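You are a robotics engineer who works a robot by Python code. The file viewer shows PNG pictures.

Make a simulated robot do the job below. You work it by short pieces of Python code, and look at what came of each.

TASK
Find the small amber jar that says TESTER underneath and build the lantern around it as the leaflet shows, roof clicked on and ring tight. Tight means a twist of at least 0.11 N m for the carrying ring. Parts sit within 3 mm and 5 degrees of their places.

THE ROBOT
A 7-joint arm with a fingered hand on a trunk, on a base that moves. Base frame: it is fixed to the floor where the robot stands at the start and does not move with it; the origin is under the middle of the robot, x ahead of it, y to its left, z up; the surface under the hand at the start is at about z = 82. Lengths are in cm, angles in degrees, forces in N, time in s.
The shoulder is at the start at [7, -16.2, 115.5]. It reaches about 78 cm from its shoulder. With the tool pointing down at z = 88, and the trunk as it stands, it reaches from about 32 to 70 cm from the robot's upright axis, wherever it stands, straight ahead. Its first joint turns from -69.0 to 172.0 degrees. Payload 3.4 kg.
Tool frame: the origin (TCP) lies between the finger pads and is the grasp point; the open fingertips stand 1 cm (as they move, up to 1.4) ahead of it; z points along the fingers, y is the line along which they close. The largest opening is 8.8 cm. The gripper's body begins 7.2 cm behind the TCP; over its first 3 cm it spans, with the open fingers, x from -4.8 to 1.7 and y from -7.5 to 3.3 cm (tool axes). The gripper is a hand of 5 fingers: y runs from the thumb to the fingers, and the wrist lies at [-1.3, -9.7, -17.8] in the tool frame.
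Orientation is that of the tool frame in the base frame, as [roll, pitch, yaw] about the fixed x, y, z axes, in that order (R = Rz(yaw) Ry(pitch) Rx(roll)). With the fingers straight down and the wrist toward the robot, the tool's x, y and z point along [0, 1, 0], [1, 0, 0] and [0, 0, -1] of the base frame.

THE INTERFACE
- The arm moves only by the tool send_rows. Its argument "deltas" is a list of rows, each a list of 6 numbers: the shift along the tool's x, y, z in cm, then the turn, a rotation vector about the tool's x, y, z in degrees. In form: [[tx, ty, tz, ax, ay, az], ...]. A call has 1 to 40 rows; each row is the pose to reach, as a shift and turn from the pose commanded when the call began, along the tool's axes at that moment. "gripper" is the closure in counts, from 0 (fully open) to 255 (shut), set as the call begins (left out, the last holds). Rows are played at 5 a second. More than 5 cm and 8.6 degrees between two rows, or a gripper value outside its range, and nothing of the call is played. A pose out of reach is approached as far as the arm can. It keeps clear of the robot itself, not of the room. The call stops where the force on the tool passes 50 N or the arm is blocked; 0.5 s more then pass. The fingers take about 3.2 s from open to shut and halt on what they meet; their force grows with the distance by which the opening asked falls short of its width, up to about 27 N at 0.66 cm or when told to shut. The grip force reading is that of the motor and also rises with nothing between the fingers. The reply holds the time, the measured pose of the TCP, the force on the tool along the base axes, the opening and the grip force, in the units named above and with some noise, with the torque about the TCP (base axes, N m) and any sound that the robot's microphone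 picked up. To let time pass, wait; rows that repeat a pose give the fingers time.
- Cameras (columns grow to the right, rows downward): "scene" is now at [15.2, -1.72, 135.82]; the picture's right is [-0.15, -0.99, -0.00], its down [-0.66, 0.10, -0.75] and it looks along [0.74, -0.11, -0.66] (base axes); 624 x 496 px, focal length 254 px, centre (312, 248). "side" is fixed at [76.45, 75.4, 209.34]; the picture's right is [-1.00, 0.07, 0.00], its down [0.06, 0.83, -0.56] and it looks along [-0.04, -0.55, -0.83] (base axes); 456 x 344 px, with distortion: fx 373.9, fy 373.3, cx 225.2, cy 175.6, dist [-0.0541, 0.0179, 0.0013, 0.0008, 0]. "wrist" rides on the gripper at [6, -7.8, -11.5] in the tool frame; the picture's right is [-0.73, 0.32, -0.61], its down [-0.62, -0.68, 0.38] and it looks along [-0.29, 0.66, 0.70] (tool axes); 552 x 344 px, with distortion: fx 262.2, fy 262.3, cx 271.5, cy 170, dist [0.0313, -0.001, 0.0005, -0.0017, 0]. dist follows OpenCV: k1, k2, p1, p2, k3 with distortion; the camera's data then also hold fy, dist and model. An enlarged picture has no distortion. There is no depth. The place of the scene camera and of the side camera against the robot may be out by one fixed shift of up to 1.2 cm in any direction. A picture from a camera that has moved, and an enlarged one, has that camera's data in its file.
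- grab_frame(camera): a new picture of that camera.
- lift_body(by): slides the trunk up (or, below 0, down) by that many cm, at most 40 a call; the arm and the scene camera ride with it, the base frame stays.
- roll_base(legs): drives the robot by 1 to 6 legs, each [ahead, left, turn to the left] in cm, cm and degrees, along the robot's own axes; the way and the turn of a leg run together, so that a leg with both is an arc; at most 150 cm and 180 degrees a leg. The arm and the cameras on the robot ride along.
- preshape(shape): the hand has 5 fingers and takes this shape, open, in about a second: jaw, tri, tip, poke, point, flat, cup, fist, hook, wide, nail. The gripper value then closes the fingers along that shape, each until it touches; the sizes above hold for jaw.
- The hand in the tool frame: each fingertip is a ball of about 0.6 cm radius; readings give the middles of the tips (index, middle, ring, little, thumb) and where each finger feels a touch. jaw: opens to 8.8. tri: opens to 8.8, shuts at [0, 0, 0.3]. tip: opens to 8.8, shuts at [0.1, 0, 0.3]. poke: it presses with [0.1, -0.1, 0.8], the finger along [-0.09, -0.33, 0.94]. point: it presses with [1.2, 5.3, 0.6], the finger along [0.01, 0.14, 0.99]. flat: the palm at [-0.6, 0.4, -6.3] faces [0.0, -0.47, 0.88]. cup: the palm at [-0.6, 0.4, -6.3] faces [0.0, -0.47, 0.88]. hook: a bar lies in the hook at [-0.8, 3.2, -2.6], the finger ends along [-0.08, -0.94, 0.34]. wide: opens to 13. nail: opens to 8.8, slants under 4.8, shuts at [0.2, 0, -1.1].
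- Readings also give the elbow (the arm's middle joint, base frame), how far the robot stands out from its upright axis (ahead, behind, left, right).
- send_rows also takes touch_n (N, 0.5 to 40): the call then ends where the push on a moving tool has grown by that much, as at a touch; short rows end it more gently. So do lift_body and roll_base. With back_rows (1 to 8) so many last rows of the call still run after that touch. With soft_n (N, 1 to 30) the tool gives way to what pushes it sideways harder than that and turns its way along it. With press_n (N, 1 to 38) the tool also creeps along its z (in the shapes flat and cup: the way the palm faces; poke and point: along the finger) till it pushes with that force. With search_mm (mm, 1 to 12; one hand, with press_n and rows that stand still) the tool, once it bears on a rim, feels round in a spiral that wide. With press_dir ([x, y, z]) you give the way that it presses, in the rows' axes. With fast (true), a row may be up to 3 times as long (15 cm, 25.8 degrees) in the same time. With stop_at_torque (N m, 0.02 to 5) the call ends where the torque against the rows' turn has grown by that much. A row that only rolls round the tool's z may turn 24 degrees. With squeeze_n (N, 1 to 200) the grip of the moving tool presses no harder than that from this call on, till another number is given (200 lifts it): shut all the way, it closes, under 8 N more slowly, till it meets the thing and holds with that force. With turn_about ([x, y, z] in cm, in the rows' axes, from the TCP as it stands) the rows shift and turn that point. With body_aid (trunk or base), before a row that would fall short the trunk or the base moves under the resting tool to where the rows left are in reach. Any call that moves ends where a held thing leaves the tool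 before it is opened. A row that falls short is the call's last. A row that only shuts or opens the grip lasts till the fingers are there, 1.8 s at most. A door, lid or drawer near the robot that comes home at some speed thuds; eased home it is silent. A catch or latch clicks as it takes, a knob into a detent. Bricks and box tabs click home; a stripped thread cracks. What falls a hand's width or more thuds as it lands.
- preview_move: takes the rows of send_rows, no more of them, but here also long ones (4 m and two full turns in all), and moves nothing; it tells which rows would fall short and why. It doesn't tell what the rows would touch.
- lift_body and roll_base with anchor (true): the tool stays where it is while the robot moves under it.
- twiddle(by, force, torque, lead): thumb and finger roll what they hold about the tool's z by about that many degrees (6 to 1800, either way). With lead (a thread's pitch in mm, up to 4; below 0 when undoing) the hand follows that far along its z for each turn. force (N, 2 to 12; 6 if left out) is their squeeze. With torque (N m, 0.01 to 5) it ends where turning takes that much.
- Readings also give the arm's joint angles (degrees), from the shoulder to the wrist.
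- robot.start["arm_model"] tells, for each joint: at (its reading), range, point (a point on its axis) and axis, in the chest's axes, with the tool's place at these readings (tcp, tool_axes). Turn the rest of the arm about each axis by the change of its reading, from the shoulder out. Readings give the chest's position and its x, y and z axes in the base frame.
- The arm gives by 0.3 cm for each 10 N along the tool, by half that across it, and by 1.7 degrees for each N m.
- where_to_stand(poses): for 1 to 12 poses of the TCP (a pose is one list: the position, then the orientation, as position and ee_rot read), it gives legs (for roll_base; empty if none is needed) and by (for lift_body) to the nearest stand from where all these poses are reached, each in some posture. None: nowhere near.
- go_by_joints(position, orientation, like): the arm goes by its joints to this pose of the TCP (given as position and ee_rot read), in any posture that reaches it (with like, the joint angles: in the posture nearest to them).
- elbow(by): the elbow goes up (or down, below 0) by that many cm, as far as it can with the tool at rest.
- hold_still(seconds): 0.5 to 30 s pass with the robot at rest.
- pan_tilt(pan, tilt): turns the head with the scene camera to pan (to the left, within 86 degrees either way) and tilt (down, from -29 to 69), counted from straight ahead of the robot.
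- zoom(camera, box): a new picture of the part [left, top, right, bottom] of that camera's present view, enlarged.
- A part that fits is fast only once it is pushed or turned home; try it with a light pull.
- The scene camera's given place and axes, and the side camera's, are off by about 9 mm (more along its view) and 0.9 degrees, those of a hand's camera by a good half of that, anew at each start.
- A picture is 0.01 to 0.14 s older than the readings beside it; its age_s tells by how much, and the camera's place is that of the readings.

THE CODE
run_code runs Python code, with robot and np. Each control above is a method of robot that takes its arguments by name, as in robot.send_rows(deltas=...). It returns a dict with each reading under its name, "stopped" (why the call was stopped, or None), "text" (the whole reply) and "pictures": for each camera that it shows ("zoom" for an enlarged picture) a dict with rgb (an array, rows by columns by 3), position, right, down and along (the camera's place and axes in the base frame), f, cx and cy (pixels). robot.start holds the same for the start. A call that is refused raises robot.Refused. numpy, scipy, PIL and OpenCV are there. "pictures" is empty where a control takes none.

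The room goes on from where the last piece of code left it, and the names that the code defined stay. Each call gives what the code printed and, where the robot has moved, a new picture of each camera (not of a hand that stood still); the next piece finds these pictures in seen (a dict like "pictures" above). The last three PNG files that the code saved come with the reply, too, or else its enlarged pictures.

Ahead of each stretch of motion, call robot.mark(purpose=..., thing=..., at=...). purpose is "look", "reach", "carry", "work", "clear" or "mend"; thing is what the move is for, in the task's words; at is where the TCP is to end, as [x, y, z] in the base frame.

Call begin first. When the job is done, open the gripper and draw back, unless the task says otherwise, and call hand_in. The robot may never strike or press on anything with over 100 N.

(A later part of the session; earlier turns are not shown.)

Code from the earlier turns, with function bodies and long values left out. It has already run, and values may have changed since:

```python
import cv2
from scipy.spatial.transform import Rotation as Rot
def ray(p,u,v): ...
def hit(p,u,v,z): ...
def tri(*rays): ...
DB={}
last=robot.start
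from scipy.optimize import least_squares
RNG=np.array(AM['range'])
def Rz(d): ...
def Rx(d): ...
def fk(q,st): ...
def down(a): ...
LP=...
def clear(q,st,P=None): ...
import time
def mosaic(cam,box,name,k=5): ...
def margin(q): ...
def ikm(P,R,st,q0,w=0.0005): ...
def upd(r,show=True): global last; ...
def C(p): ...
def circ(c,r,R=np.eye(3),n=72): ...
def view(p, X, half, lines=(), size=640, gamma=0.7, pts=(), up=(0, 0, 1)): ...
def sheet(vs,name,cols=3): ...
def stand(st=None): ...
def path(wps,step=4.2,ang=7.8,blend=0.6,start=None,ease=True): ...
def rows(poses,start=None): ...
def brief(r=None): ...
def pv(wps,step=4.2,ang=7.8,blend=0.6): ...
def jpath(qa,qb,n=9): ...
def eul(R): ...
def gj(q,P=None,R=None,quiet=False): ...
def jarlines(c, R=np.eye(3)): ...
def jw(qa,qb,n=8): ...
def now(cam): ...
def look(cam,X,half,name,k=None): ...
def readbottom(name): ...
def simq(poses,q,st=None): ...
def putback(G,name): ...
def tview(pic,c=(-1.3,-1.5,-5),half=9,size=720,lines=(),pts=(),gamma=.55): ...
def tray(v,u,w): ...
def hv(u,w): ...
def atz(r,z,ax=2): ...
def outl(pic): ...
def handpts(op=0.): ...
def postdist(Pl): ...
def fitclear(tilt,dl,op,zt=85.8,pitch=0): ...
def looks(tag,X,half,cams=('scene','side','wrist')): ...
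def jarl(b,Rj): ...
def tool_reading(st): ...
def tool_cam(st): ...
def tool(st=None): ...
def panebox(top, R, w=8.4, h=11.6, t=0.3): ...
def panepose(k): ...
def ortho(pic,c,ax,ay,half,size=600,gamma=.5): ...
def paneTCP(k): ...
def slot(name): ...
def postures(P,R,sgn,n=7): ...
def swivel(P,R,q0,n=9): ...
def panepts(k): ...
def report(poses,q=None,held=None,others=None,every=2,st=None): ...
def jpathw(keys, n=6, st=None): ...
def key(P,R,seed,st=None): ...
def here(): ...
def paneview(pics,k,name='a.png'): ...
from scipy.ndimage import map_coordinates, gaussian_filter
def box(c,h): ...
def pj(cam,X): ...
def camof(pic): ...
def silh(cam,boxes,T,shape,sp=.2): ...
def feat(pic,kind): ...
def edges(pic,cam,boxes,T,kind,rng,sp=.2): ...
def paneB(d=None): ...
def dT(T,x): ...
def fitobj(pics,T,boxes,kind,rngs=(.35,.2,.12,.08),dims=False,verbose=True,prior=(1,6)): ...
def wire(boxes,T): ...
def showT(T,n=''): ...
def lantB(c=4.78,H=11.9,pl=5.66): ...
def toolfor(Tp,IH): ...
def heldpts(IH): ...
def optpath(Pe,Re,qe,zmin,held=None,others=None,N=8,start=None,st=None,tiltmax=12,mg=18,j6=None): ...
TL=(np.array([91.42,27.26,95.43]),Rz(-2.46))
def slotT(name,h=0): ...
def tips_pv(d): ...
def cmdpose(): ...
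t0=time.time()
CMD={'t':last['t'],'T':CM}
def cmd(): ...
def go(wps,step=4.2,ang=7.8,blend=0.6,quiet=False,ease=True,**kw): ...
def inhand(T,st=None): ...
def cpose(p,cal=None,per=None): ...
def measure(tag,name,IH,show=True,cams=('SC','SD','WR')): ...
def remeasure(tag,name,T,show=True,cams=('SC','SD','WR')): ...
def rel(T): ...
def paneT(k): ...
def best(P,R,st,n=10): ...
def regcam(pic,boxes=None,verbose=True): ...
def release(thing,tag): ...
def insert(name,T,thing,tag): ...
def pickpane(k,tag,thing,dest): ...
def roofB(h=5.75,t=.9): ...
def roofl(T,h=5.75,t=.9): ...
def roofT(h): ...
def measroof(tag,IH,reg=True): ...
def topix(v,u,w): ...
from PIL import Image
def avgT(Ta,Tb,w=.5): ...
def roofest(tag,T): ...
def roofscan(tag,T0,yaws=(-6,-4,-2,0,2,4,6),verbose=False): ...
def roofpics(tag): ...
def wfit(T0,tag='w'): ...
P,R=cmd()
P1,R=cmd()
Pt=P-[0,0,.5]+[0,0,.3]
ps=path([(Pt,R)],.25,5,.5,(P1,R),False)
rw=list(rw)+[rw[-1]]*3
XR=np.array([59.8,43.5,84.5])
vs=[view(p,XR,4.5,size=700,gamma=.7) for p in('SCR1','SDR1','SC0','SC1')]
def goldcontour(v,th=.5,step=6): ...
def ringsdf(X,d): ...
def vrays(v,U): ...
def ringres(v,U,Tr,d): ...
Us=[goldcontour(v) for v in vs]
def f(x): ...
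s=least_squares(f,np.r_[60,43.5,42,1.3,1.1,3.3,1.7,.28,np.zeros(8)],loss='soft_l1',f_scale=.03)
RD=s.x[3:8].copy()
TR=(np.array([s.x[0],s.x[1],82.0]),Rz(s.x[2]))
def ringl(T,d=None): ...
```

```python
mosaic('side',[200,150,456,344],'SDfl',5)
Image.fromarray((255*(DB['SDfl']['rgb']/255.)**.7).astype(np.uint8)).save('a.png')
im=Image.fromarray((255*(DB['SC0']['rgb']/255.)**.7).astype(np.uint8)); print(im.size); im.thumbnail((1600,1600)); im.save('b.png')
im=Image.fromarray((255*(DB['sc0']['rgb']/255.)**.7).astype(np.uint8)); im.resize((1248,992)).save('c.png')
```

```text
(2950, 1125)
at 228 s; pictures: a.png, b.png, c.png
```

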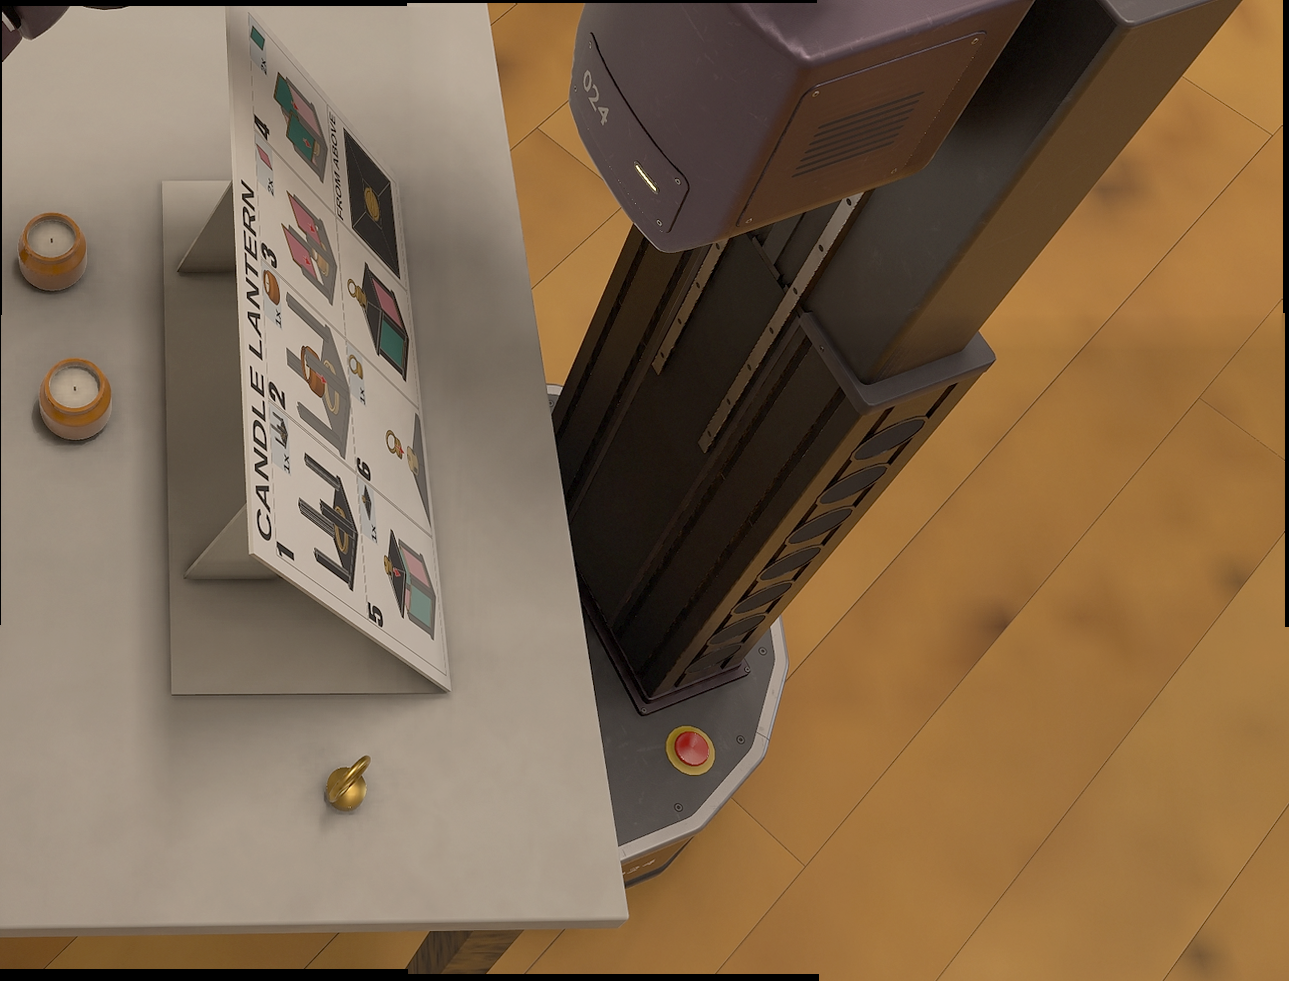

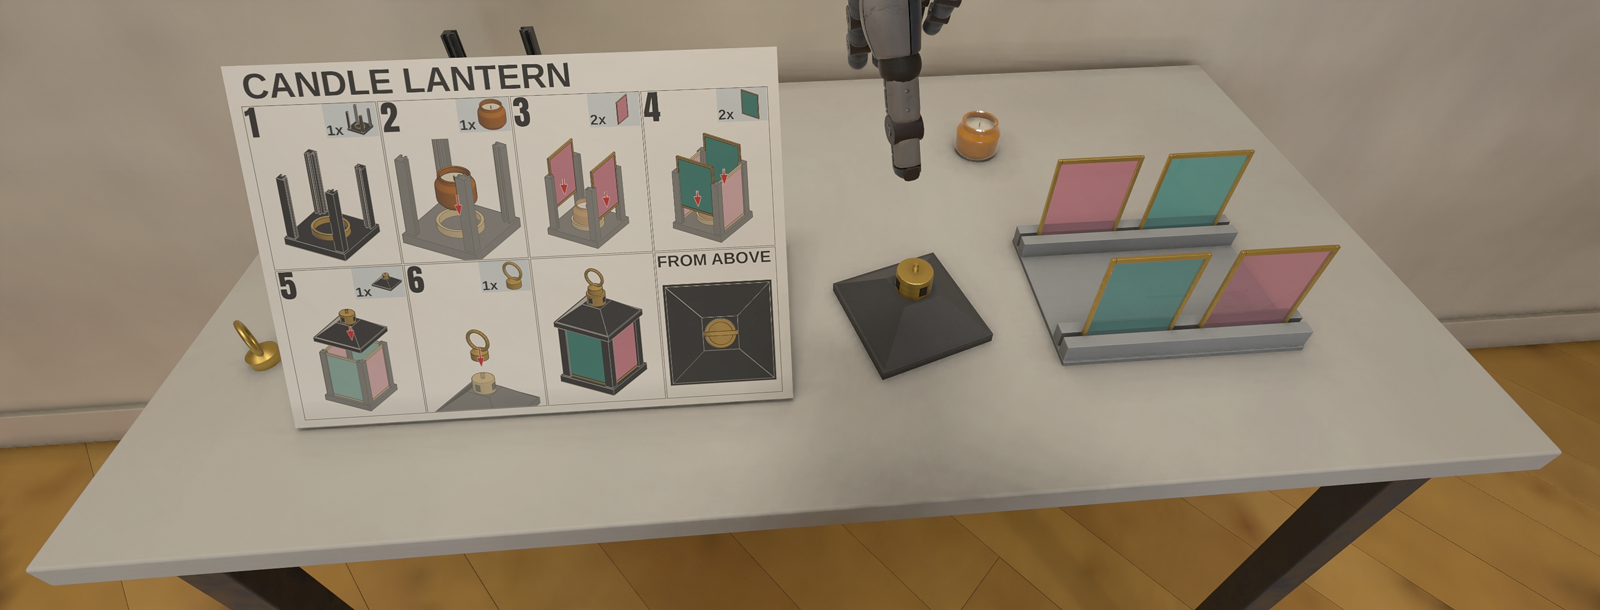

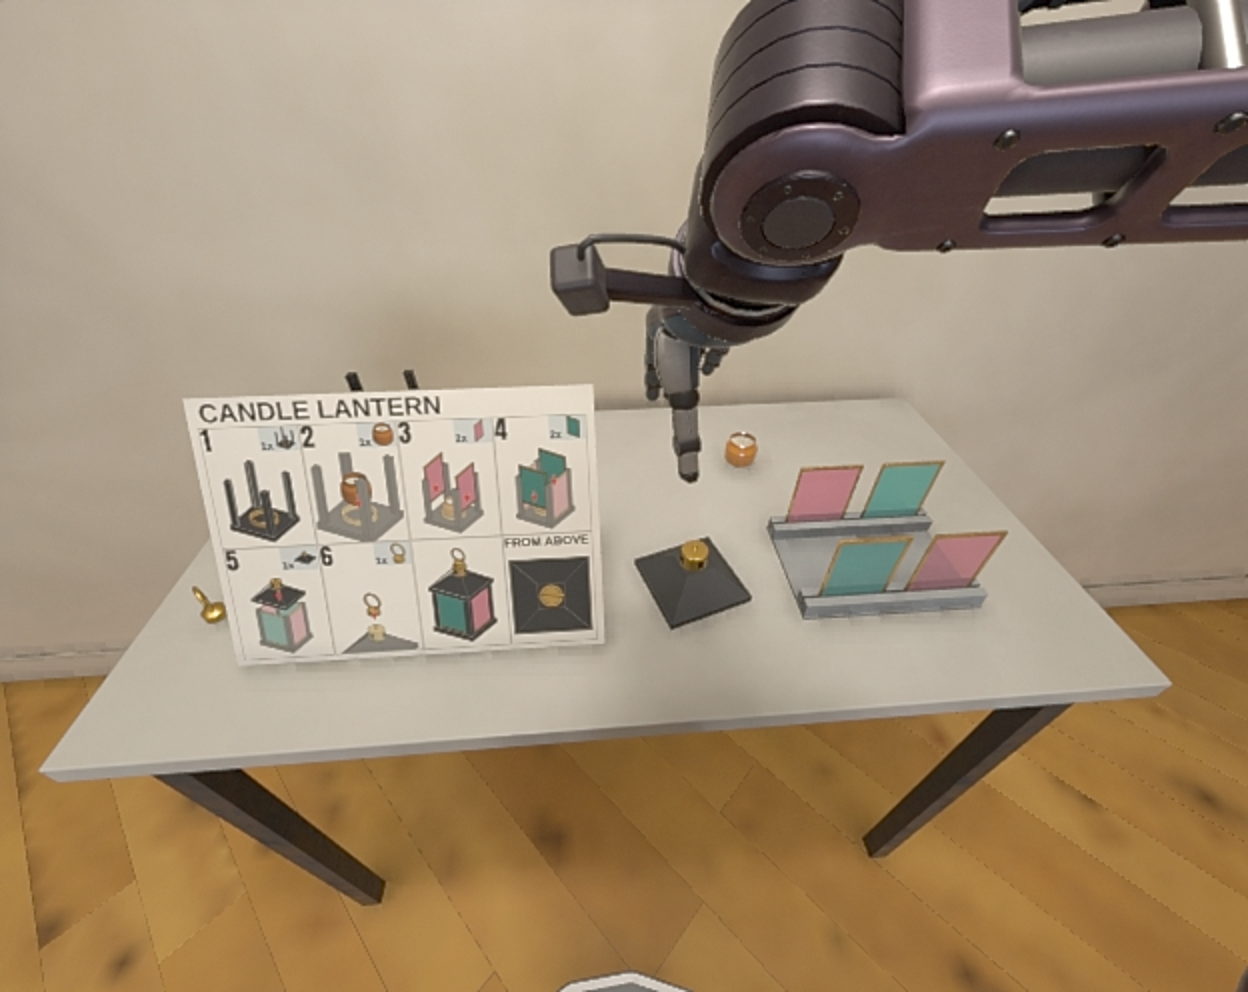

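```python
for u in[(364,905),(381,902),(385,884)]: print('leg foot',hit('sc0',u[0]/2,u[1]/2,0))
for u in[(172,694),(449,691),(628,917),(0,925)]: print(hit('SDfl',*u,82.1))
print('top',tri(ray('SDfl',251,553),ray('SC0',222*2950/1600,66*2950/1600)))
STUD=TL[0]+[0,0,-0.65+7.18]; print('stud top',STUD)
PG=TR[0]+[0,0,1.1]
import time; t0=time.time()
print(stand())
for st in [stand(),(22,30,15.9,127.7),(20,40,0,127.7),(20,45,15.9,127.7)]:
    print(st)
    for a in(-40,-20,0,20): print('  ring',a,best(PG,down(a),st,6))
    for a in(90,45,0): print('  stud',a,best(STUD+[0,0,1],down(a),st,6))
print(time.time()-t0)
```

```text
Traceback (most recent call last):
  File "code117", line 1, in <module>
    for u in[(364,905),(381,902),(385,884)]: print('leg foot',hit('sc0',u[0]/2,u[1]/2,0))
                                                              ~~~^^^^^^^^^^^^^^^^^^^^^^^
  File "code5", line 15, in hit
    o,d=ray(p,u,v); return o+d*(z-o[2])/d[2]
        ~~~^^^^^^^
  File "code5", line 6, in ray
    fx=p['f']; fy=p.get('fy',fx)
       ~^^^^^
TypeError: string indices must be integers, not 'str'
at 228 s; pictures: none, as the robot has not moved
```

```python
for u in[(364,905),(381,902),(385,884)]: print('leg foot',hit(DB['sc0'],u[0]/2,u[1]/2,0))
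for u in[(172,694),(449,691),(628,917),(0,925)]: print(hit(C('SDfl'),*u,82.1))
print('top',tri(ray(C('SDfl'),251,553),ray(C('SC0'),222*2950/1600,66*2950/1600)))
STUD=TL[0]+[0,0,-0.65+7.18]; print('stud top',STUD)
PG=TR[0]+[0,0,1.1]
import time; t0=time.time()
print(stand())
for st in [stand(),(22,30,15.9,127.7),(20,40,0,127.7),(20,45,15.9,127.7)]:
    print(st)
    for a in(-40,-20,0,20): print('  ring',a,best(PG,down(a),st,6))
    for a in(90,45,0): print('  stud',a,best(STUD+[0,0,1],down(a),st,6))
print(time.time()-t0)
```

```text
leg foot [45.83 49.47  0.  ]
leg foot [45.82 46.02  0.  ]
leg foot [48.91 45.8   0.  ]
[70.85 35.77 82.1 ]
[51.75 37.02 82.1 ]
[42.75 52.37 82.1 ]
[83.24 49.79 82.1 ]
top (array([ 66.76,  36.12, 108.47]), [0.03, 0.03])
stud top [ 91.42  27.26 101.96]
(30.87, 11.91, 15.9, 127.79)
(30.87, 11.91, 15.9, 127.79)
Traceback (most recent call last):
  File "code118", line 10, in <module>
    for a in(-40,-20,0,20): print('  ring',a,best(PG,down(a),st,6))
                                                     ~~~~^^^
  File "code7", line 19, in down
    def down(a): return Rz(a)@RD     # a: heading of tool y
                        ~~~~~^~~
ValueError: matmul: Input operand 1 has a mismatch in its core dimension 0, with gufunc signature (n?,k),(k,m?)->(n?,m?) (size 5 is different from 3)
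at 228 s; pictures: none, as the robot has not moved
```

```python
RINGD=RD.copy(); RD=np.array([[0,1,0],[1,0,0],[0,0,-1.]])
def ringl(T,d=None):
    rc,hc,hz,Rm,rm=RINGD if d is None else d; c=T[0]+T[1]@[0,0,hz]; Rr=T[1]@Rx(90)
    return [circ(T[0],rc,T[1]),circ(T[0]+T[1]@[0,0,hc],rc,T[1]),circ(c,Rm,Rr),circ(c,Rm+rm,Rr),circ(c,Rm-rm,Rr)]
import types,dis
def gl(c):
    s={i.argval for i in dis.get_instructions(c) if i.opname=='LOAD_GLOBAL'}
    for k in c.co_consts:
        if isinstance(k,types.CodeType): s|=gl(k)
    return s
used={}
for n,o in list(globals().items()):
    if isinstance(o,types.FunctionType) and o.__code__.co_filename.startswith('code'):
        for g in gl(o.__code__):
            if g in globals() and not callable(globals()[g]) and not isinstance(globals()[g],types.ModuleType): used.setdefault(g,[]).append(n)
print(used)
t0=time.time()
for st in [stand(),(22,30,15.9,127.7),(17,40,0,127.7),(17,45,15.9,127.7)]:
    print(st)
    for a in(-40,-20,0,20): print('  ring',a,best(PG,down(a),st,6))
    for a in(90,45,0): print('  stud',a,best(STUD+[0,0,1],down(a),st,6))
print(time.time()-t0)
```

```text
{'robot': ['Z', 'ZZ', 'mosaic', 'go', 'pv', 'still', 'gj', 'now', 'putback', 'tips_pv', 'pickpane', 'insert', 'release'], 'DB': ['keep', 'C', 'BA', 'hp', 'tview', 'outl', 'tool_cam', 'fn', 'camof', 'feat', 'regcam'], 'last': ['keep', 'tool', 'stand', 'brief', 'go', 'sim', 'showpose', 'now', 'putback', 'report', 'here', 'inhand', 'cmdpose', 'cmd', 'pickpane', 'release', 'f'], 'Q0': ['fk', 'sols'], 'PT': ['fk'], 'TCP0': ['fk'], 'TA0': ['fk'], 'AX': ['fk'], 'RD': ['down'], 'RNG': ['ik', 'margin', 'ikm', 'showpose', 'optpath'], 'LP': ['clear', 'showpose', 'jpath', 'simq', 'report', 'optpath', 'best'], 'SZ': ['mosaic', 'look'], 'OBS': ['add', 'BA'], 'PER': ['BA',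 '_cpose'], 'TOOLPTS': ['BA'], 'CAL': ['BA', '_cpose'], 'PTS': ['BA', 'fitL', 'jarTCP', 'hp', 'check', 'panepose', 'paneview'], 'EXTRA': ['BA'], 'SGN': ['fitL'], 'CMD': ['go', 'cmd'], 'JX': ['jarTCP'], 'LX': ['Lw', 'slot'], 'LANT': ['jpath', 'report', 'optpath'], 'HV': ['hv'], 'WC': ['handpts'], 'AXF': ['handpts'], 'H': ['outl'], 'MP': ['tool_cam', 'fn'], 'MR': ['tool_cam', 'fn'], 'WT': ['tool_cam', 'fn'], 'DEP': ['paneTCP'], 'RP': ['paneTCP'], 'PX': ['paneTCP'], 'st': ['postures', 'swivel'], 'JARS': ['report', 'optpath'], 'RB_': ['box', 'silh', 'wire'], 'SG8': ['box', 'wire'], 'PW': ['paneB', 'fitobj', 'remeasure'], 'PT_': ['paneB'], 'PH': ['paneB', 'fitobj', 'paneT'], 'E12': ['wire'], 'CS': ['slotT'], 'TL': ['slotT', 'regcam', 'measure', 'insert', 'release', 'roofT', 'measroof', 'roofest', 'roofscan', 'roofpics'], 'LB': ['regcam', 'release', 'measroof', 'roofscan'], 'IH1': ['pickpane'], 'IH0': ['pickpane'], 'RBX': ['measroof', 'roofest', 'roofscan', 'wfit'], 'RINGD': ['ringl']}
(30.87, 11.91, 15.9, 127.79)
  ring -40 [None, None]
  ring -20 [None, None]
  ring 0 [None, None]
  ring 20 [(1, [10, -22, -57, 72, 147, 75, -123], np.float64(-0.9)), (3, [60, -20, -119, 72, 29, -78, 113], np.float64(-0.9))]
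  stud 90 [(24, [94, 13, -123, 46, -28, 49, 114], np.float64(13.9)), (26, [86, 16, -100, 46, 126, -55, -56], np.float64(11.6))]
  stud 45 [None, (38, [92, 22, -109, 74, 77, -40, 34], np.float64(13.6))]
  stud 0 [None, (22, [100, 9, -123, 74, 68, -59, 94], np.float64(14.8))]
(22, 30, 15.9, 127.7)
  ring -40 [None, (1, [79, -11, -138, 86, 68, -80, 168], np.float64(0.9))]
  ring -20 [(1, [-4, -21, -26, 94, 128, 80, -121], np.float64(0.6)), (1, [78, -6, -137, 94, 52, -80, 158], np.float64(0.6))]
  ring 0 [(5, [-4, -12, -30, 101, 143, 76, -137], np.float64(-0.0)), (2, [76, 2, -134, 101, 34, -79, 143], np.float64(-0.0))]
  ring 20 [(4, [-2, -2, -32, 105, 160, 72, -152], np.float64(-0.9)), (7, [69, 14, -125, 105, 18, -74, 119], np.float64(-0.9))]
  stud 90 [None, None]
  stud 45 [None, (36, [91, 37, -111, 56, 113, -38, -18], np.float64(12.5))]
  stud 0 [None, (30, [96, 34, -117, 70, 67, -49, 68], np.float64(12.9))]
(17, 40, 0, 127.7)
  ring -40 [None, (1, [77, -6, -133, 86, 54, -80, 153], np.float64(0.9))]
  ring -20 [(4, [2, -14, -30, 94, 142, 77, -131], np.float64(0.6)), (5, [76, 0, -133, 94, 39, -76, 141], np.float64(0.6))]
  ring 0 [(7, [2, -7, -30, 99, 157, 72, -150], np.float64(-0.0)), (10, [72, 10, -127, 99, 24, -71, 121], np.float64(-0.0))]
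  ring 20 [None, (21, [64, 20, -115, 100, 15, -60, 94], np.float64(-0.9))]
  stud 90 [None, None]
  stud 45 [None, None]
  stud 0 [None, None]
(17, 45, 15.9, 127.7)
  ring -40 [(1, [-3, -18, -4, 104, 132, 80, -125], np.float64(0.9)), (1, [80, 17, -139, 104, 48, -80, 166], np.float64(0.9))]
  ring -20 [(6, [-7, -9, -7, 110, 147, 75, -141], np.float64(0.6)), (1, [77, 25, -136, 110, 30, -80, 151], np.float64(0.6))]
  ring 0 [(1, [-8, -4, -5, 113, 163, 70, -161], np.float64(-0.0)), (6, [68, 38, -124, 113, 13, -75, 125], np.float64(-0.0))]
  ring 20 [None, (20, [54, 48, -105, 114, 6, -61, 94], np.float64(-0.9))]
  stud 90 [None, None]
  stud 45 [None, None]
  stud 0 [None, (28, [91, 42, -112, 48, 87, -41, 30], np.float64(10.8))]
7.40703558921814
at 228 s; pictures: none, as the robot has not moved
```

```python
LEG=np.array([47.5,47.6])
PS=STUD+[0,0,0.6]
def standopt(st0,samez=True,span=150,mg=18,seed=0,sgn=-1):
    dirs=np.degrees(np.arctan2(*(PS[:2]-st0[:2])[::-1]))+20
    a0=dirs+25+span/2
    q1=ikm(PG,down(-10),st0,np.array([60,60,-110,90,60,35*sgn,60.]))[0]
    qs=[ikm(PS,down(a0-span*k/3),st0,np.array([90,30,-110,60,120-20*k,-45,-60+55*k]))[0] for k in range(4)]
    x0=np.r_[st0[:3],st0[3],st0[3],-10,a0,q1,np.concatenate(qs)]
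    def f(x):
        s1=(x[0],x[1],x[2],x[3]); s2=(x[0],x[1],x[2],x[4]); Q=x[7:].reshape(-1,7); out=[]
        for k,q in enumerate(Q):
            s_,P,R=(s1,PG,down(x[5])) if k==0 else (s2,PS,down(x[6]-span*(k-1)/3))
            p,r,pts=fk(q,s_); m=np.minimum(q-RNG[:,0],RNG[:,1]-q); m[3]=min(m[3],q[3]-15)
            cl=clear(q,s_,LP)
            out+=[5*(p-P),150*Rot.from_matrix(r@R.T).as_rotvec(),.4*np.maximum(mg-m,0),np.maximum(6-cl[:2],0),[max(pts[5][0]-96,0),max((p+r@[6.3,-8.6,-12.3])[0]-98.5,0)]]
        d=np.linalg.norm(x[:2]-LEG)
        tb=max(41.5-x[0],x[1]-52)   # distance outside of the table
        out+=[[2*max(32-d,0),2*max(12-tb,0),(2 if samez else .03)*(x[3]-x[4]),.04*(x[3]-127.8),.03*(x[0]-30.5),.03*(x[1]-11.6),.01*(x[2]-16),.1*(x[5]+12)]]
        return np.concatenate(out)
    s=least_squares(f,x0,max_nfev=60); x=s.x
    print('cost %.1f'%s.cost,'st',x[:5].round(1),'a ring %.0f a0 %.0f'%(x[5],x[6]),[(round(margin(q)),q.round().astype(int).tolist()) for q in x[7:].reshape(-1,7)[[0,1,4]]])
    return x
t0=time.time()
for st0 in [(25,25,0,115),(17,50,0,120),(50,80,-30,128)]:
    for sz in(True,False):
        standopt(np.array(st0,float),sz,120)
print(time.time()-t0)
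print(hit(C(now('scene')),35,370,0),hit(C(now('scene')),0,402,0))
```

```text
cost 0.2 st [ 24.    9.9  52.5 141.  141. ] a ring -12 a0 85 [(13, [52, -5, -129, 33, 56, -63, 139]), (13, [65, 51, -97, 33, 146, -47, -78]), (18, [82, 39, -129, 53, 72, -63, 119])]
cost 1.4 st [ 25.4  24.5  26.6  98.8 133.7] a ring -8 a0 93 [(18, [139, -5, -129, 123, 96, -63, 147]), (13, [80, 36, -108, 33, 146, -63, -87]), (18, [95, 33, -129, 76, 63, -63, 112])]
cost 0.2 st [ 23.9  10.4  51.9 141.2 141.2] a ring -12 a0 84 [(13, [52, -5, -129, 33, 55, -63, 139]), (13, [65, 51, -97, 33, 146, -46, -78]), (18, [81, 38, -129, 53, 73, -63, 119])]
cost 0.2 st [ 23.8  11.9  49.8 141.7 141. ] a ring -12 a0 84 [(15, [51, -5, -129, 35, 53, -63, 140]), (13, [66, 50, -98, 33, 146, -47, -79]), (18, [82, 38, -129, 54, 72, -63, 119])]
cost 2.2 st [ 43.9  79.4   4.3 135.9 135.9] a ring -12 a0 37 [(20, [7, 75, -106, 102, -52, -58, 152]), (13, [60, 69, -87, 33, 146, -62, -90]), (18, [93, 69, -129, 76, 59, -63, 113])]
cost 2.1 st [ 41.1  78.9  10.7 130.9 137.7] a ring -12 a0 27 [(18, [13, 83, -113, 113, -50, -62, 154]), (13, [45, 73, -72, 33, 146, -54, -82]), (18, [87, 68, -129, 64, 68, -63, 117])]
25.067830801010132
[ 84.87 179.16   0.  ] [ 68.02 181.78   0.  ]
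at 228 s; pictures: none, as the robot has not moved
```

```python
def arange_(st,P=PS,a0=45,mg=8):
    q0,e=ikm(P,down(a0),st,np.array([80,40,-110,55,100,-35,10.]))
    if e>.2: return None
    out=[]
    for s in(1,-1):
        q=q0;a=a0
        while abs(a-a0)<200:
            q2,e=ikm(P,down(a+10*s),st,q,0.003); m=np.minimum(q2-RNG[:,0],RNG[:,1]-q2); m[3]-=15
            if e>.15 or m.min()<mg: break
            q=q2;a+=10*s
        out.append((a,q.round().astype(int).tolist()))
    return out
for st in[(26,12,45,141),(27,14,40,138),(26,18,40,138),(25,22,35,138),(26,18,30,138),(26,18,45,134),(27,16,45,144),(26,22,45,141)]:
    print(st,'ring',[best(PG,down(a),st,4)[1] for a in(-10,0)],'\n    stud',arange_(st))
# column outline at table height
for u in[(863,413),(996,358),(803,312)]: print([hit(C('SDfl'),*u,z).round(1).tolist() for z in(80,90,100)])
for u in[(648,697),(740,665)]: print([hit(C('SDfl'),*u,z).round(1).tolist() for z in(20,25,30)])
```

```text
(26, 12, 45, 141) ring [(14, [49, -9, -123, 36, 45, -67, 138], np.float64(0.3)), (15, [50, -4, -122, 45, 37, -66, 136], np.float64(-0.0))] 
    stud [(95, [61, 42, -74, 29, 122, -59, -83]), (-25, [73, 41, -104, 64, 49, -71, 112])]
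(27, 14, 40, 138) ring [(6, [55, -7, -126, 54, 44, -75, 144], np.float64(0.3)), (8, [56, -4, -126, 60, 38, -73, 140], np.float64(-0.0))] 
    stud [(105, [67, 38, -79, 27, 124, -68, -90]), (-25, [80, 39, -111, 72, 52, -73, 114])]
(26, 18, 40, 138) ring [(4, [57, 0, -128, 67, 42, -77, 151], np.float64(0.3)), (6, [58, 2, -129, 71, 35, -75, 146], np.float64(-0.0))] 
    stud [(95, [65, 48, -80, 41, 124, -59, -80]), (-25, [79, 46, -108, 76, 50, -72, 112])]
(25, 22, 35, 138) ring [(3, [57, 2, -128, 73, 37, -78, 150], np.float64(0.3)), (5, [56, 5, -128, 77, 29, -76, 145], np.float64(-0.0))] 
    stud [(95, [67, 41, -82, 28, 128, -66, -89]), (-35, [81, 40, -113, 69, 55, -72, 116])]
(26, 18, 30, 138) ring [(5, [53, -9, -125, 57, 37, -76, 141], np.float64(0.3)), (7, [53, -6, -124, 63, 30, -74, 136], np.float64(-0.0))] 
    stud [(85, [68, 36, -82, 39, 119, -54, -69]), (-35, [82, 25, -116, 60, 60, -72, 115])]
(26, 18, 45, 134) ring [(1, [66, 6, -132, 82, 47, -80, 159], np.float64(0.3)), (1, [65, 9, -130, 86, 38, -80, 152], np.float64(-0.0))] 
    stud [(105, [71, 56, -87, 44, 131, -67, -87]), (-15, [85, 59, -111, 88, 48, -70, 105])]
(27, 16, 45, 144) ring [(14, [45, -5, -124, 41, 39, -67, 144], np.float64(0.3)), (15, [45, -1, -123, 48, 30, -66, 141], np.float64(-0.0))] 
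    stud [(95, [53, 46, -68, 34, 121, -57, -86]), (-25, [62, 47, -92, 70, 40, -72, 112])]
(26, 22, 45, 141) ring [(3, [51, 10, -124, 71, 33, -78, 155], np.float64(0.3)), (5, [51, 13, -125, 75, 26, -76, 150], np.float64(-0.0))] 
    stud [(105, [59, 50, -77, 25, 132, -71, -102]), (-25, [67, 58, -98, 80, 42, -70, 112])]
[[16.1, 17.7, 80.0], [20.7, 22.1, 90.0], [25.4, 26.5, 100.0]]
[[4.3, 13.9, 80.0], [9.9, 18.6, 90.0], [15.5, 23.3, 100.0]]
[[18.2, 8.7, 80.0], [22.7, 13.8, 90.0], [27.2, 18.9, 100.0]]
[[19.5, 20.9, 20.0], [21.0, 22.3, 25.0], [22.5, 23.7, 30.0]]
[[9.2, 18.4, 20.0], [11.0, 19.8, 25.0], [12.8, 21.3, 30.0]]
at 228 s; pictures: none, as the robot has not moved
```

```python
ST2=(25,13,50,142.5)
print([best(PG,down(a),ST2,4)[1] for a in(-20,-10,0)],arange_(ST2))
P,R=cmd()
robot.mark(purpose='clear',thing='roof',at=[91.3,27.1,118.5])
Pn=P-[0,0,.28]
ps=[(Pn,R)]*5+[(Pn+[0,0,z],R) for z in(.4,1.4,2.8,3.8)]
r=upd(robot.send_rows(deltas=rows(ps,(P,R)),gripper=100),False); CMD.update(t=last['t'],T=ps[-1]); brief()
if r['stopped'] is None:
    r=upd(robot.lift_body(by=14.7))
```

```text
[(9, [47, -7, -122, 29, 52, -66, 141], np.float64(0.6)), (15, [49, -2, -123, 40, 44, -66, 142], np.float64(0.3)), (17, [50, 1, -124, 48, 37, -64, 140], np.float64(-0.0))] [(85, [54, 53, -71, 39, 123, -48, -73]), (-35, [70, 44, -103, 59, 53, -72, 118])]
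t: 230.6
position: [91.25, 27.05, 103.88]
ee_rot: [-179.9, -1.1, 176.9]
ft_force: [0.0, -0.9, -0.4]
ft_torque: [0.0, 0.0, 0.02]
opening: 5.44
finger_force: 0.1
fingertips: [[0.53, 3.31, 0.4], [-0.92, 3.36, 0.48], [-2.28, 3.29, 0.03], [-3.46, 3.0, -1.06], [-0.06, -3.45, 0.27]]
joint angles: [88.4, 17.0, -102.5, 48.8, 126.8, -53.7, -51.6]
elbow: [72.37, 0.49, 126.07]
joints allow a turn about the tool's z of: [40.0, -10.0]
robot x, y, heading: [30.51, 11.63, 15.9]
chest position: [30.62, 11.77, 127.61]
stopped: None | leaflet clearance [12.2 14.7 22.2 17.9 23.3]
t: 232.9
position: [91.37, 27.05, 118.4]
ee_rot: [-179.9, -1.2, 176.9]
ft_force: [-0.1, -0.5, -0.7]
ft_torque: [0.01, 0.01, 0.03]
opening: 5.44
finger_force: 0.0
shape: jaw
fingertips: [[0.53, 3.31, 0.4], [-0.92, 3.36, 0.48], [-2.28, 3.29, 0.03], [-3.46, 3.0, -1.06], [-0.06, -3.45, 0.27]]
joint angles: [88.8, 16.9, -103.8, 48.6, 128.3, -53.3, -52.3]
elbow: [72.55, 0.45, 140.69]
trunk travel left (down, up): [-90.9, 3.1]
robot x, y, heading: [30.51, 11.63, 15.9]
stands out: [68.4, 26.1, 26.1, 29.7]
chest position: [30.61, 11.75, 142.18]
chest axes: [[0.9611, 0.2763, -0.0015], [-0.2763, 0.9611, 0.0013], [0.0018, -0.0008, 1.0]]
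head pan, tilt: [-8.4, 41.6]
at 233 s; pictures: scene, wrist, side
```

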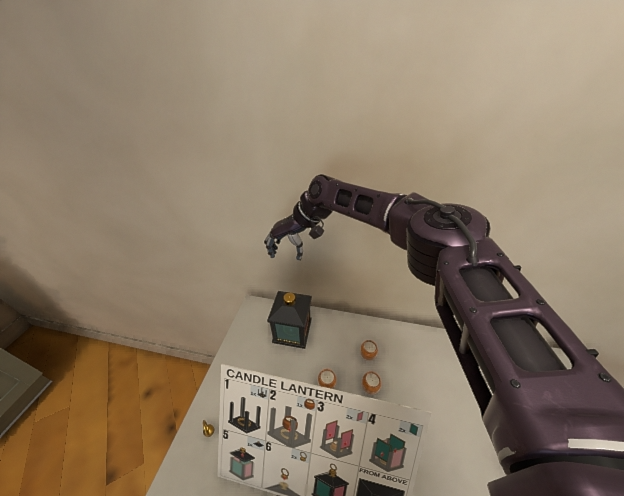

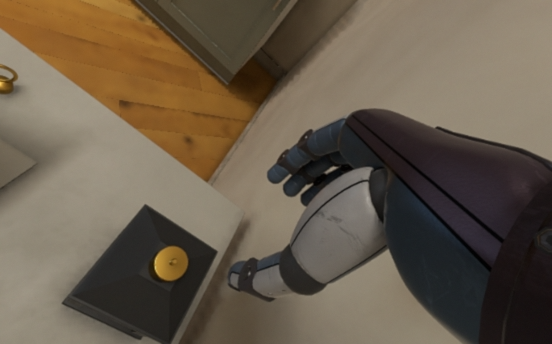

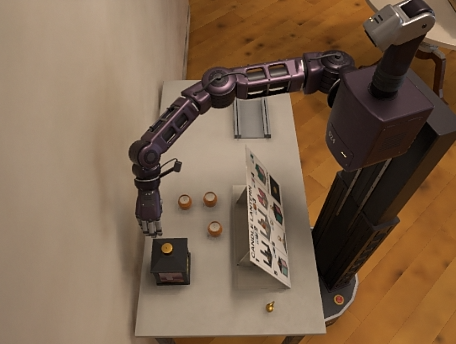

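```python
looks('56',TL[0]-[0,0,1],12,('scene','side')); look('wrist',STUD,5,'WR56'); look('wrist',XR,4,'WRR2')
for c in('SC','SD'): regcam(c+'56')
def studl(S): return [circ(S,.2),circ(S-[0,0,.1],.3),circ(S-[0,0,.83],.3),circ(S-[0,0,.83],1.68),circ(S-[0,0,2.98],1.68)]
sheet([view(p,STUD-[0,0,1],3,studl(STUD),600,.7) for p in('SC56','SD56','WR56')]+[view('WRR2',XR,4,ringl(TR),600,.7)],'a.png',2)
robot.mark(purpose='reach',thing='carrying ring',at=PG.round(1).tolist())
r=upd(robot.roll_base(legs=[[-3.9,4.2,34.1]]))
```

```text
reg SC56 122 [-0.05  0.   -0.   -0.01  0.03 -0.01] mad 0.14
 reg SD56 75 [ 0.01 -0.02 -0.01 -0.01  0.01 -0.01] mad 0.29
t: 235.3
position: [66.72, 59.91, 118.42]
ee_rot: [-179.9, -1.2, -148.5]
ft_force: [0.8, 0.2, 0.1]
ft_torque: [0.01, -0.01, -0.03]
opening: 5.42
finger_force: 0.0
shape: jaw
fingertips: [[0.53, 3.31, 0.4], [-0.92, 3.36, 0.48], [-2.28, 3.29, 0.03], [-3.46, 3.0, -1.06], [-0.06, -3.45, 0.27]]
joint angles: [88.9, 16.9, -103.8, 48.6, 128.3, -53.3, -52.2]
elbow: [66.37, 27.75, 140.93]
trunk travel left (down, up): [-90.9, 3.1]
robot x, y, heading: [24.88, 13.02, 50.3]
stands out: [68.3, 26.1, 26.1, 29.7]
chest position: [25.27, 13.22, 142.19]
chest axes: [[0.6376, 0.7704, -0.0015], [-0.7704, 0.6376, 0.0008], [0.0016, 0.0006, 1.0]]
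head pan, tilt: [-8.4, 41.6]
at 235 s; pictures: scene, wrist, side, a.png
```

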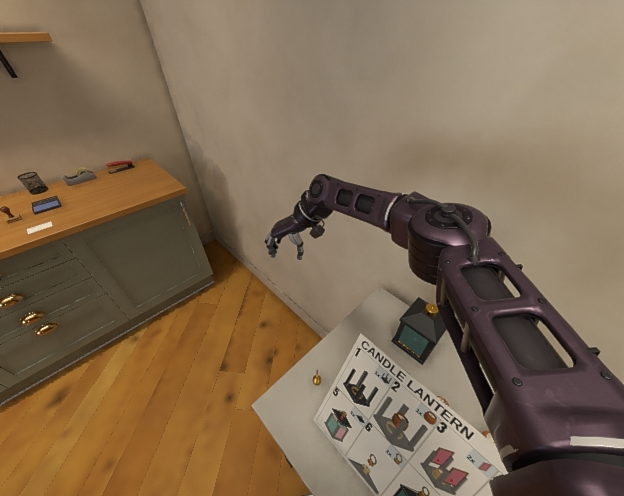

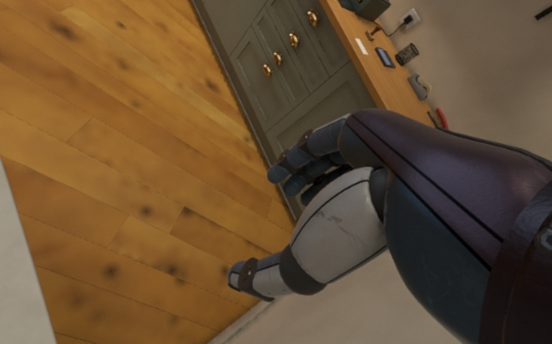

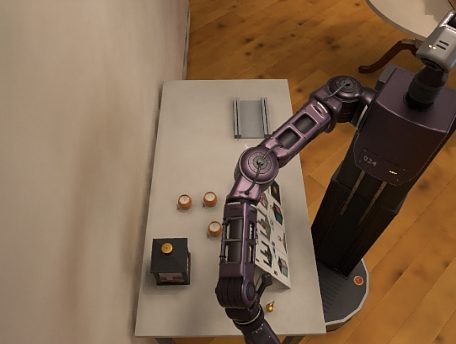

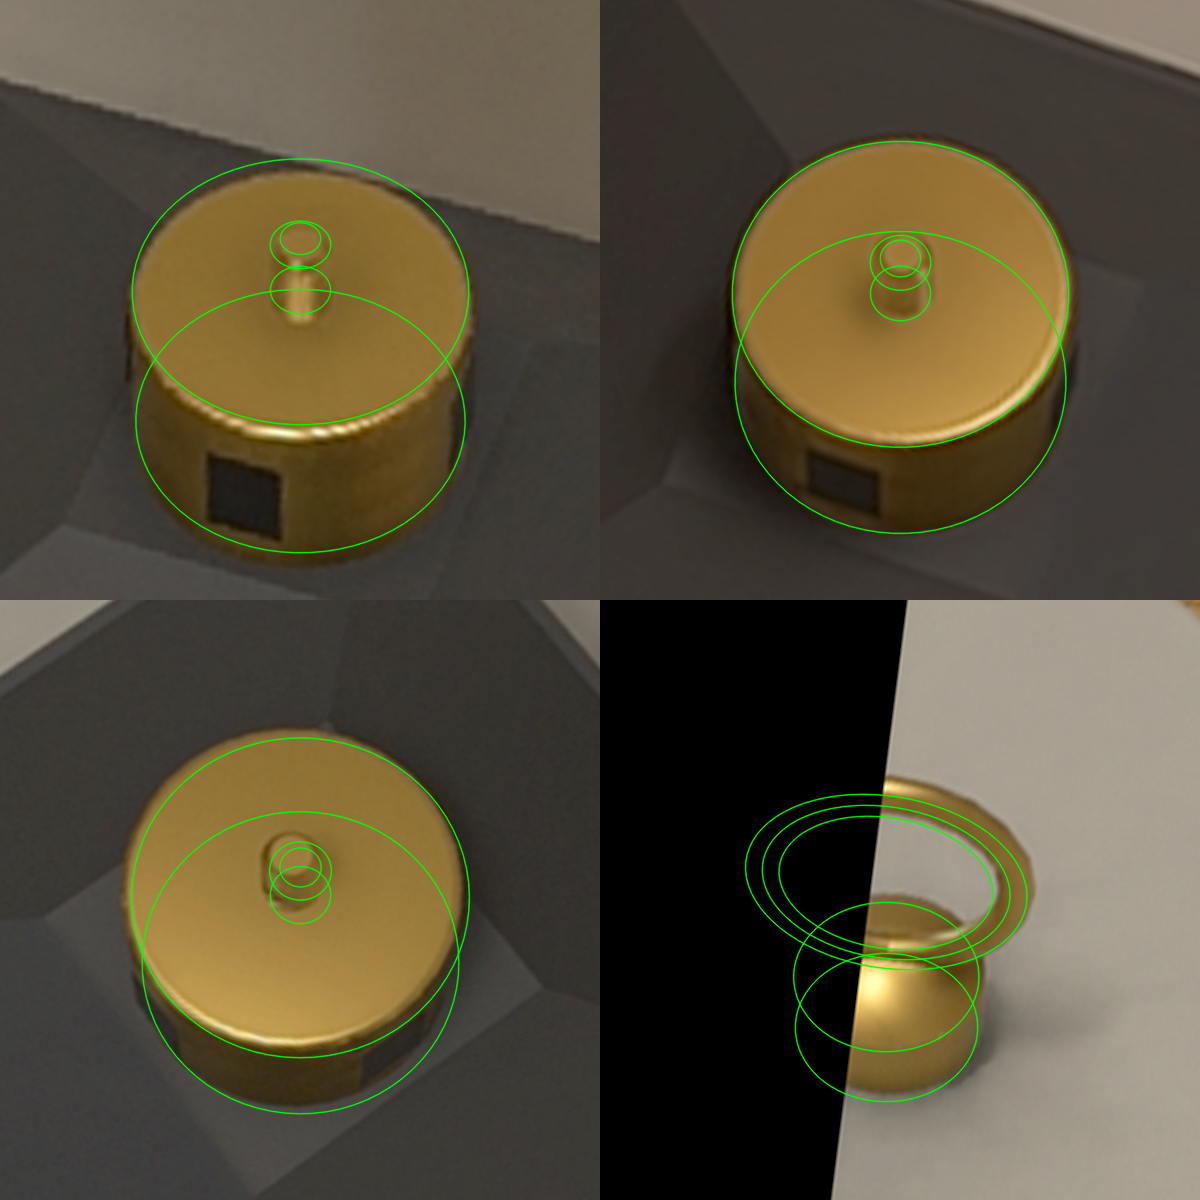

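```python
AG=-8
looks('R3',XR,5,('scene','side'))
Ppre=TR[0]+[0,.4,8.0]
P,R=cmd(); print(P,stand())
W=[(np.array([65.5,54,112.]),down(75)),(np.array([62.5,48.5,102.]),down(25)),(Ppre+[0.3,1.2,4.5],down(AG+3)),(Ppre,down(AG))]
ps=path(W,4.2,7.8,.6,(P,R),True)
qe=report(ps)
report(path([(PG,down(AG))],1,5,.5,ps[-1],False),qe)
pv(W+[(PG,down(AG))])
sheet([view(p,XR,4.5,ringl(TR),size=600,gamma=.7) for p in('SCR3','SDR3')],'a.png',2)
```

```text
[ 66.61  59.97 118.36] (25.27, 13.38, 50.3, 142.19)
 0 [ 66.5  59.5 117.8] [  90   19 -106   55  126  -48  -46] e0.0 m32 leaf 18.7 lant 35.1
 2 [ 66.1  57.5 115.7] [  96   24 -122   73  117  -28  -16] e0.0 m25 leaf 15.4 lant 33.3
 4 [ 65.8  55.5 113.6] [  97   26 -125   85   77  -25   36] e0.0 m21 leaf 12.8 lant 31.2
 6 [ 65.2  53.6 111.2] [  91   29 -118   93   50  -40   69] e0.0 m28 leaf 10.9 lant 29.0
 8 [ 64.3  51.8 108.1] [  84   28 -115   96   38  -54   89] e0.0 m26 leaf 9.6 lant 27.1
10 [ 63.4  50.1 105. ] [  82   24 -119   96   36  -65  108] e0.0 m15 leaf 7.6 lant 25.7
12 [ 62.4  48.4 101.8] [  81   18 -125   93   39  -71  127] e0.0 m9 leaf 5.6 lant 24.7
14 [61.2 46.5 98. ] [  77   11 -129   87   46  -75  142] e0.0 m5 leaf 3.5 lant 23.6
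16 [60.2 44.5 93.3] [  70    6 -131   77   51  -76  152] e0.0 m4 leaf 1.1 lant 23.1
18 [59.9 43.6 90. ] [  64    5 -130   70   50  -75  153] e0.0 m6 leaf 0.4 lant 23.0
 0 [59.9 43.5 89. ] [  63    5 -130   67   49  -74  152] e0.0 m6 leaf 0.5 lant 23.0
 2 [59.9 43.4 87. ] [  59    3 -129   61   47  -72  150] e0.0 m8 leaf 0.4 lant 22.9
 4 [59.9 43.3 85.1] [  55    2 -128   55   46  -70  148] e0.0 m11 leaf 0.3 lant 22.9
 6 [59.9 43.2 83.1] [  51    0 -126   46   44  -67  145] e0.0 m14 leaf 0.2 lant 22.8
21 rows: every row is in reach
fingertips at the last pose, as now bent (base frame): [[63.1, 43.3, 82.6], [62.9, 41.9, 82.6], [62.7, 40.5, 83.0], [62.3, 39.4, 83.9], [56.4, 43.7, 82.7]]
at 235 s; pictures: scene, wrist, side, a.png
```

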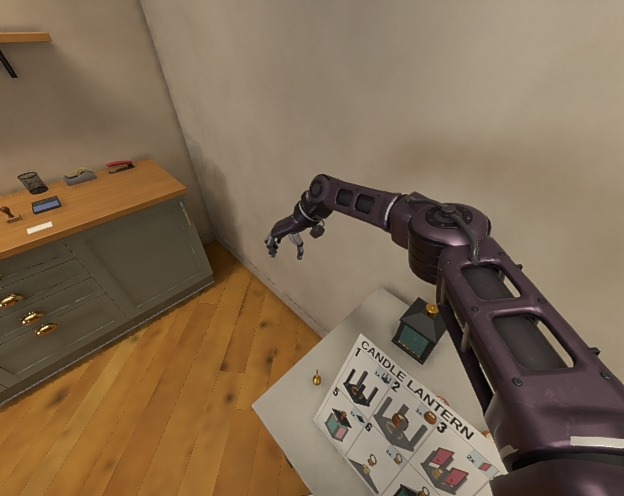

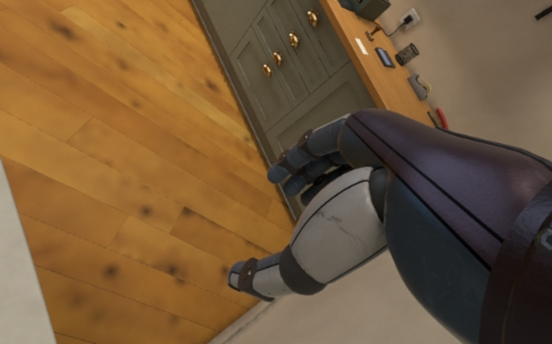

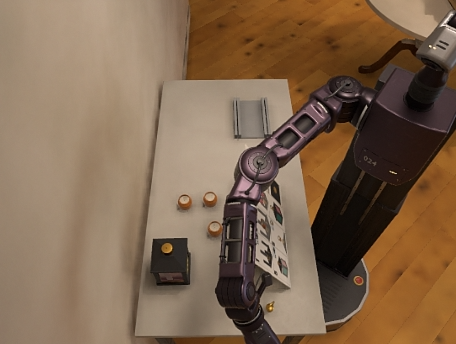

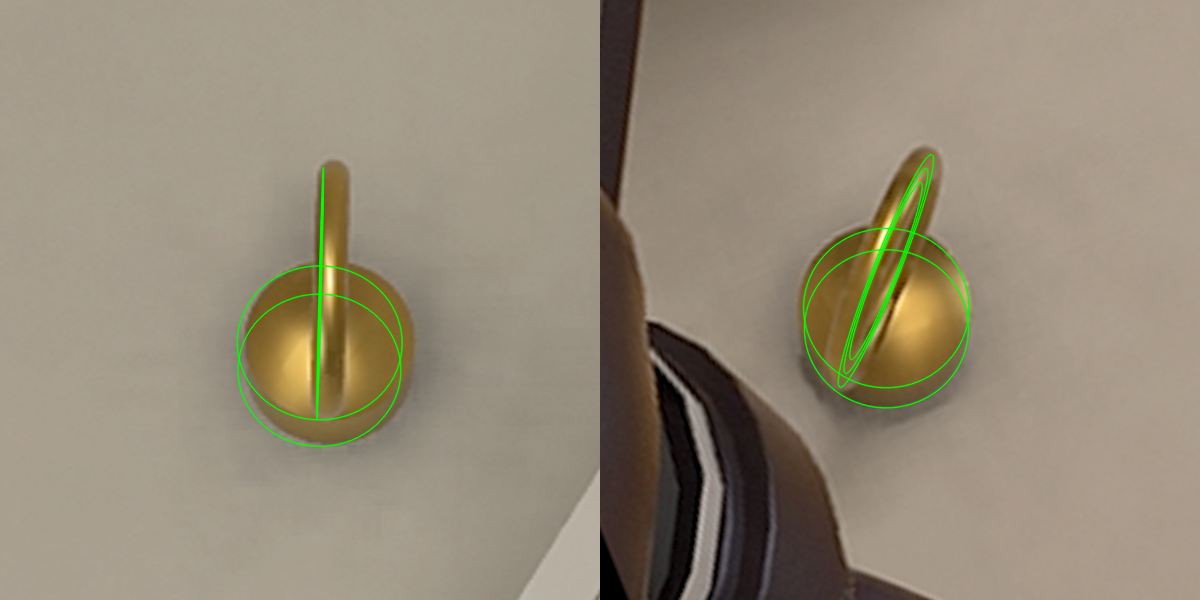

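```python
Ppre=TR[0]+[0.1,1.3,7.2]
W=[(np.array([65.5,54,112.]),down(78)),(np.array([63,49,102.]),down(32)),(Ppre+[0.6,1.4,4.5],down(AG+8)),(Ppre,down(AG+2))]
r=go(W,gripper=135)
looks('R4',XR,5,('wrist',)); looks('R4',XR+[0,-2,6],13,('scene','side'))
EDGE=np.array([[51.75,37.02,82.1],[66.76,36.12,108.47]])
sheet([view('WRR4',XR,4.5,ringl(TR),size=700,gamma=.7)]+[view(p,XR+[0,-2,6],12,ringl(TR)+[EDGE],size=700,gamma=.7) for p in('SCR4','SDR4')],'a.png',3)
```

```text
t: 240.1
position: [59.99, 44.54, 89.24]
ee_rot: [-179.8, 0.1, 83.9]
ft_force: [0.2, 0.0, -0.1]
ft_torque: [0.01, 0.04, 0.0]
opening: 4.04
finger_force: 0.1
fingertips: [[0.5, 2.75, 0.41], [-0.93, 2.77, 0.35], [-2.3, 2.85, 0.03], [-3.58, 2.9, -1.1], [0.03, -2.75, 0.18]]
joint angles: [59.1, 6.5, -121.0, 65.8, 42.4, -77.0, 145.1]
elbow: [59.05, 27.43, 125.02]
joints allow a turn about the tool's z of: [50.0, -170.0]
robot x, y, heading: [24.88, 13.02, 50.3]
chest position: [25.12, 13.18, 142.19]
stopped: None | leaflet clearance [12.2  9.5  1.6 14.5  5.7]
at 240 s; pictures: scene, wrist, side
```

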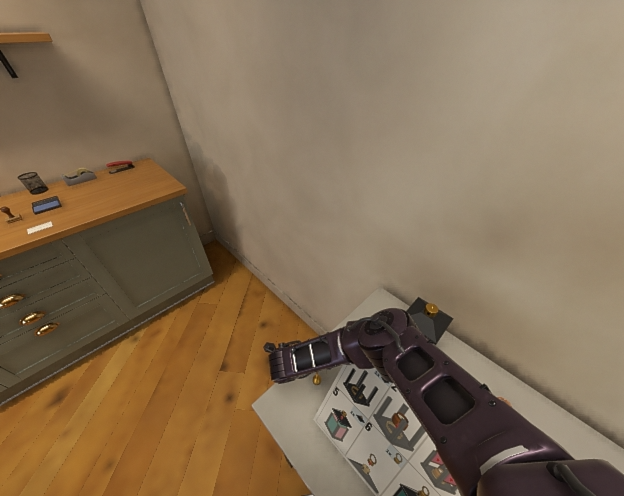

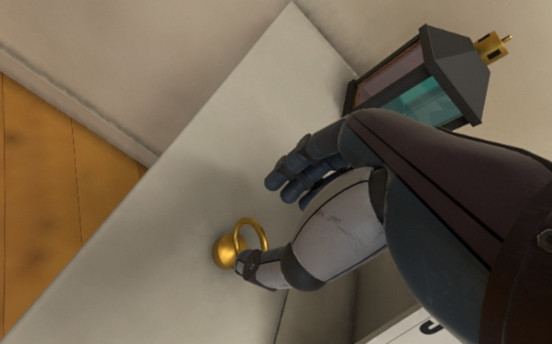

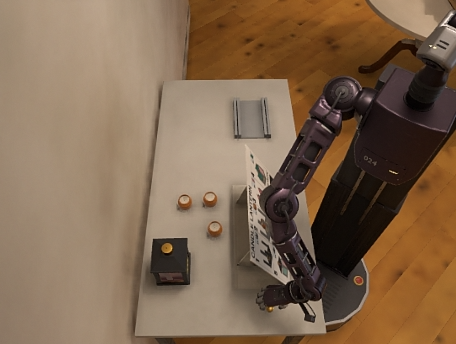

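```python
look('wrist',STUD,4,'WRS4')
sheet([view('WRR4',XR,4.5,ringl(TR),size=700,gamma=.7)]+[view(p,XR+[0,-2,6],12,ringl(TR)+[EDGE],size=700,gamma=.7) for p in('SCR4','SDR4')]+[view('WRS4',STUD-[0,0,1],3,studl(STUD),700,.7)],'a.png',2)
```

```text
at 240 s; pictures: a.png
```

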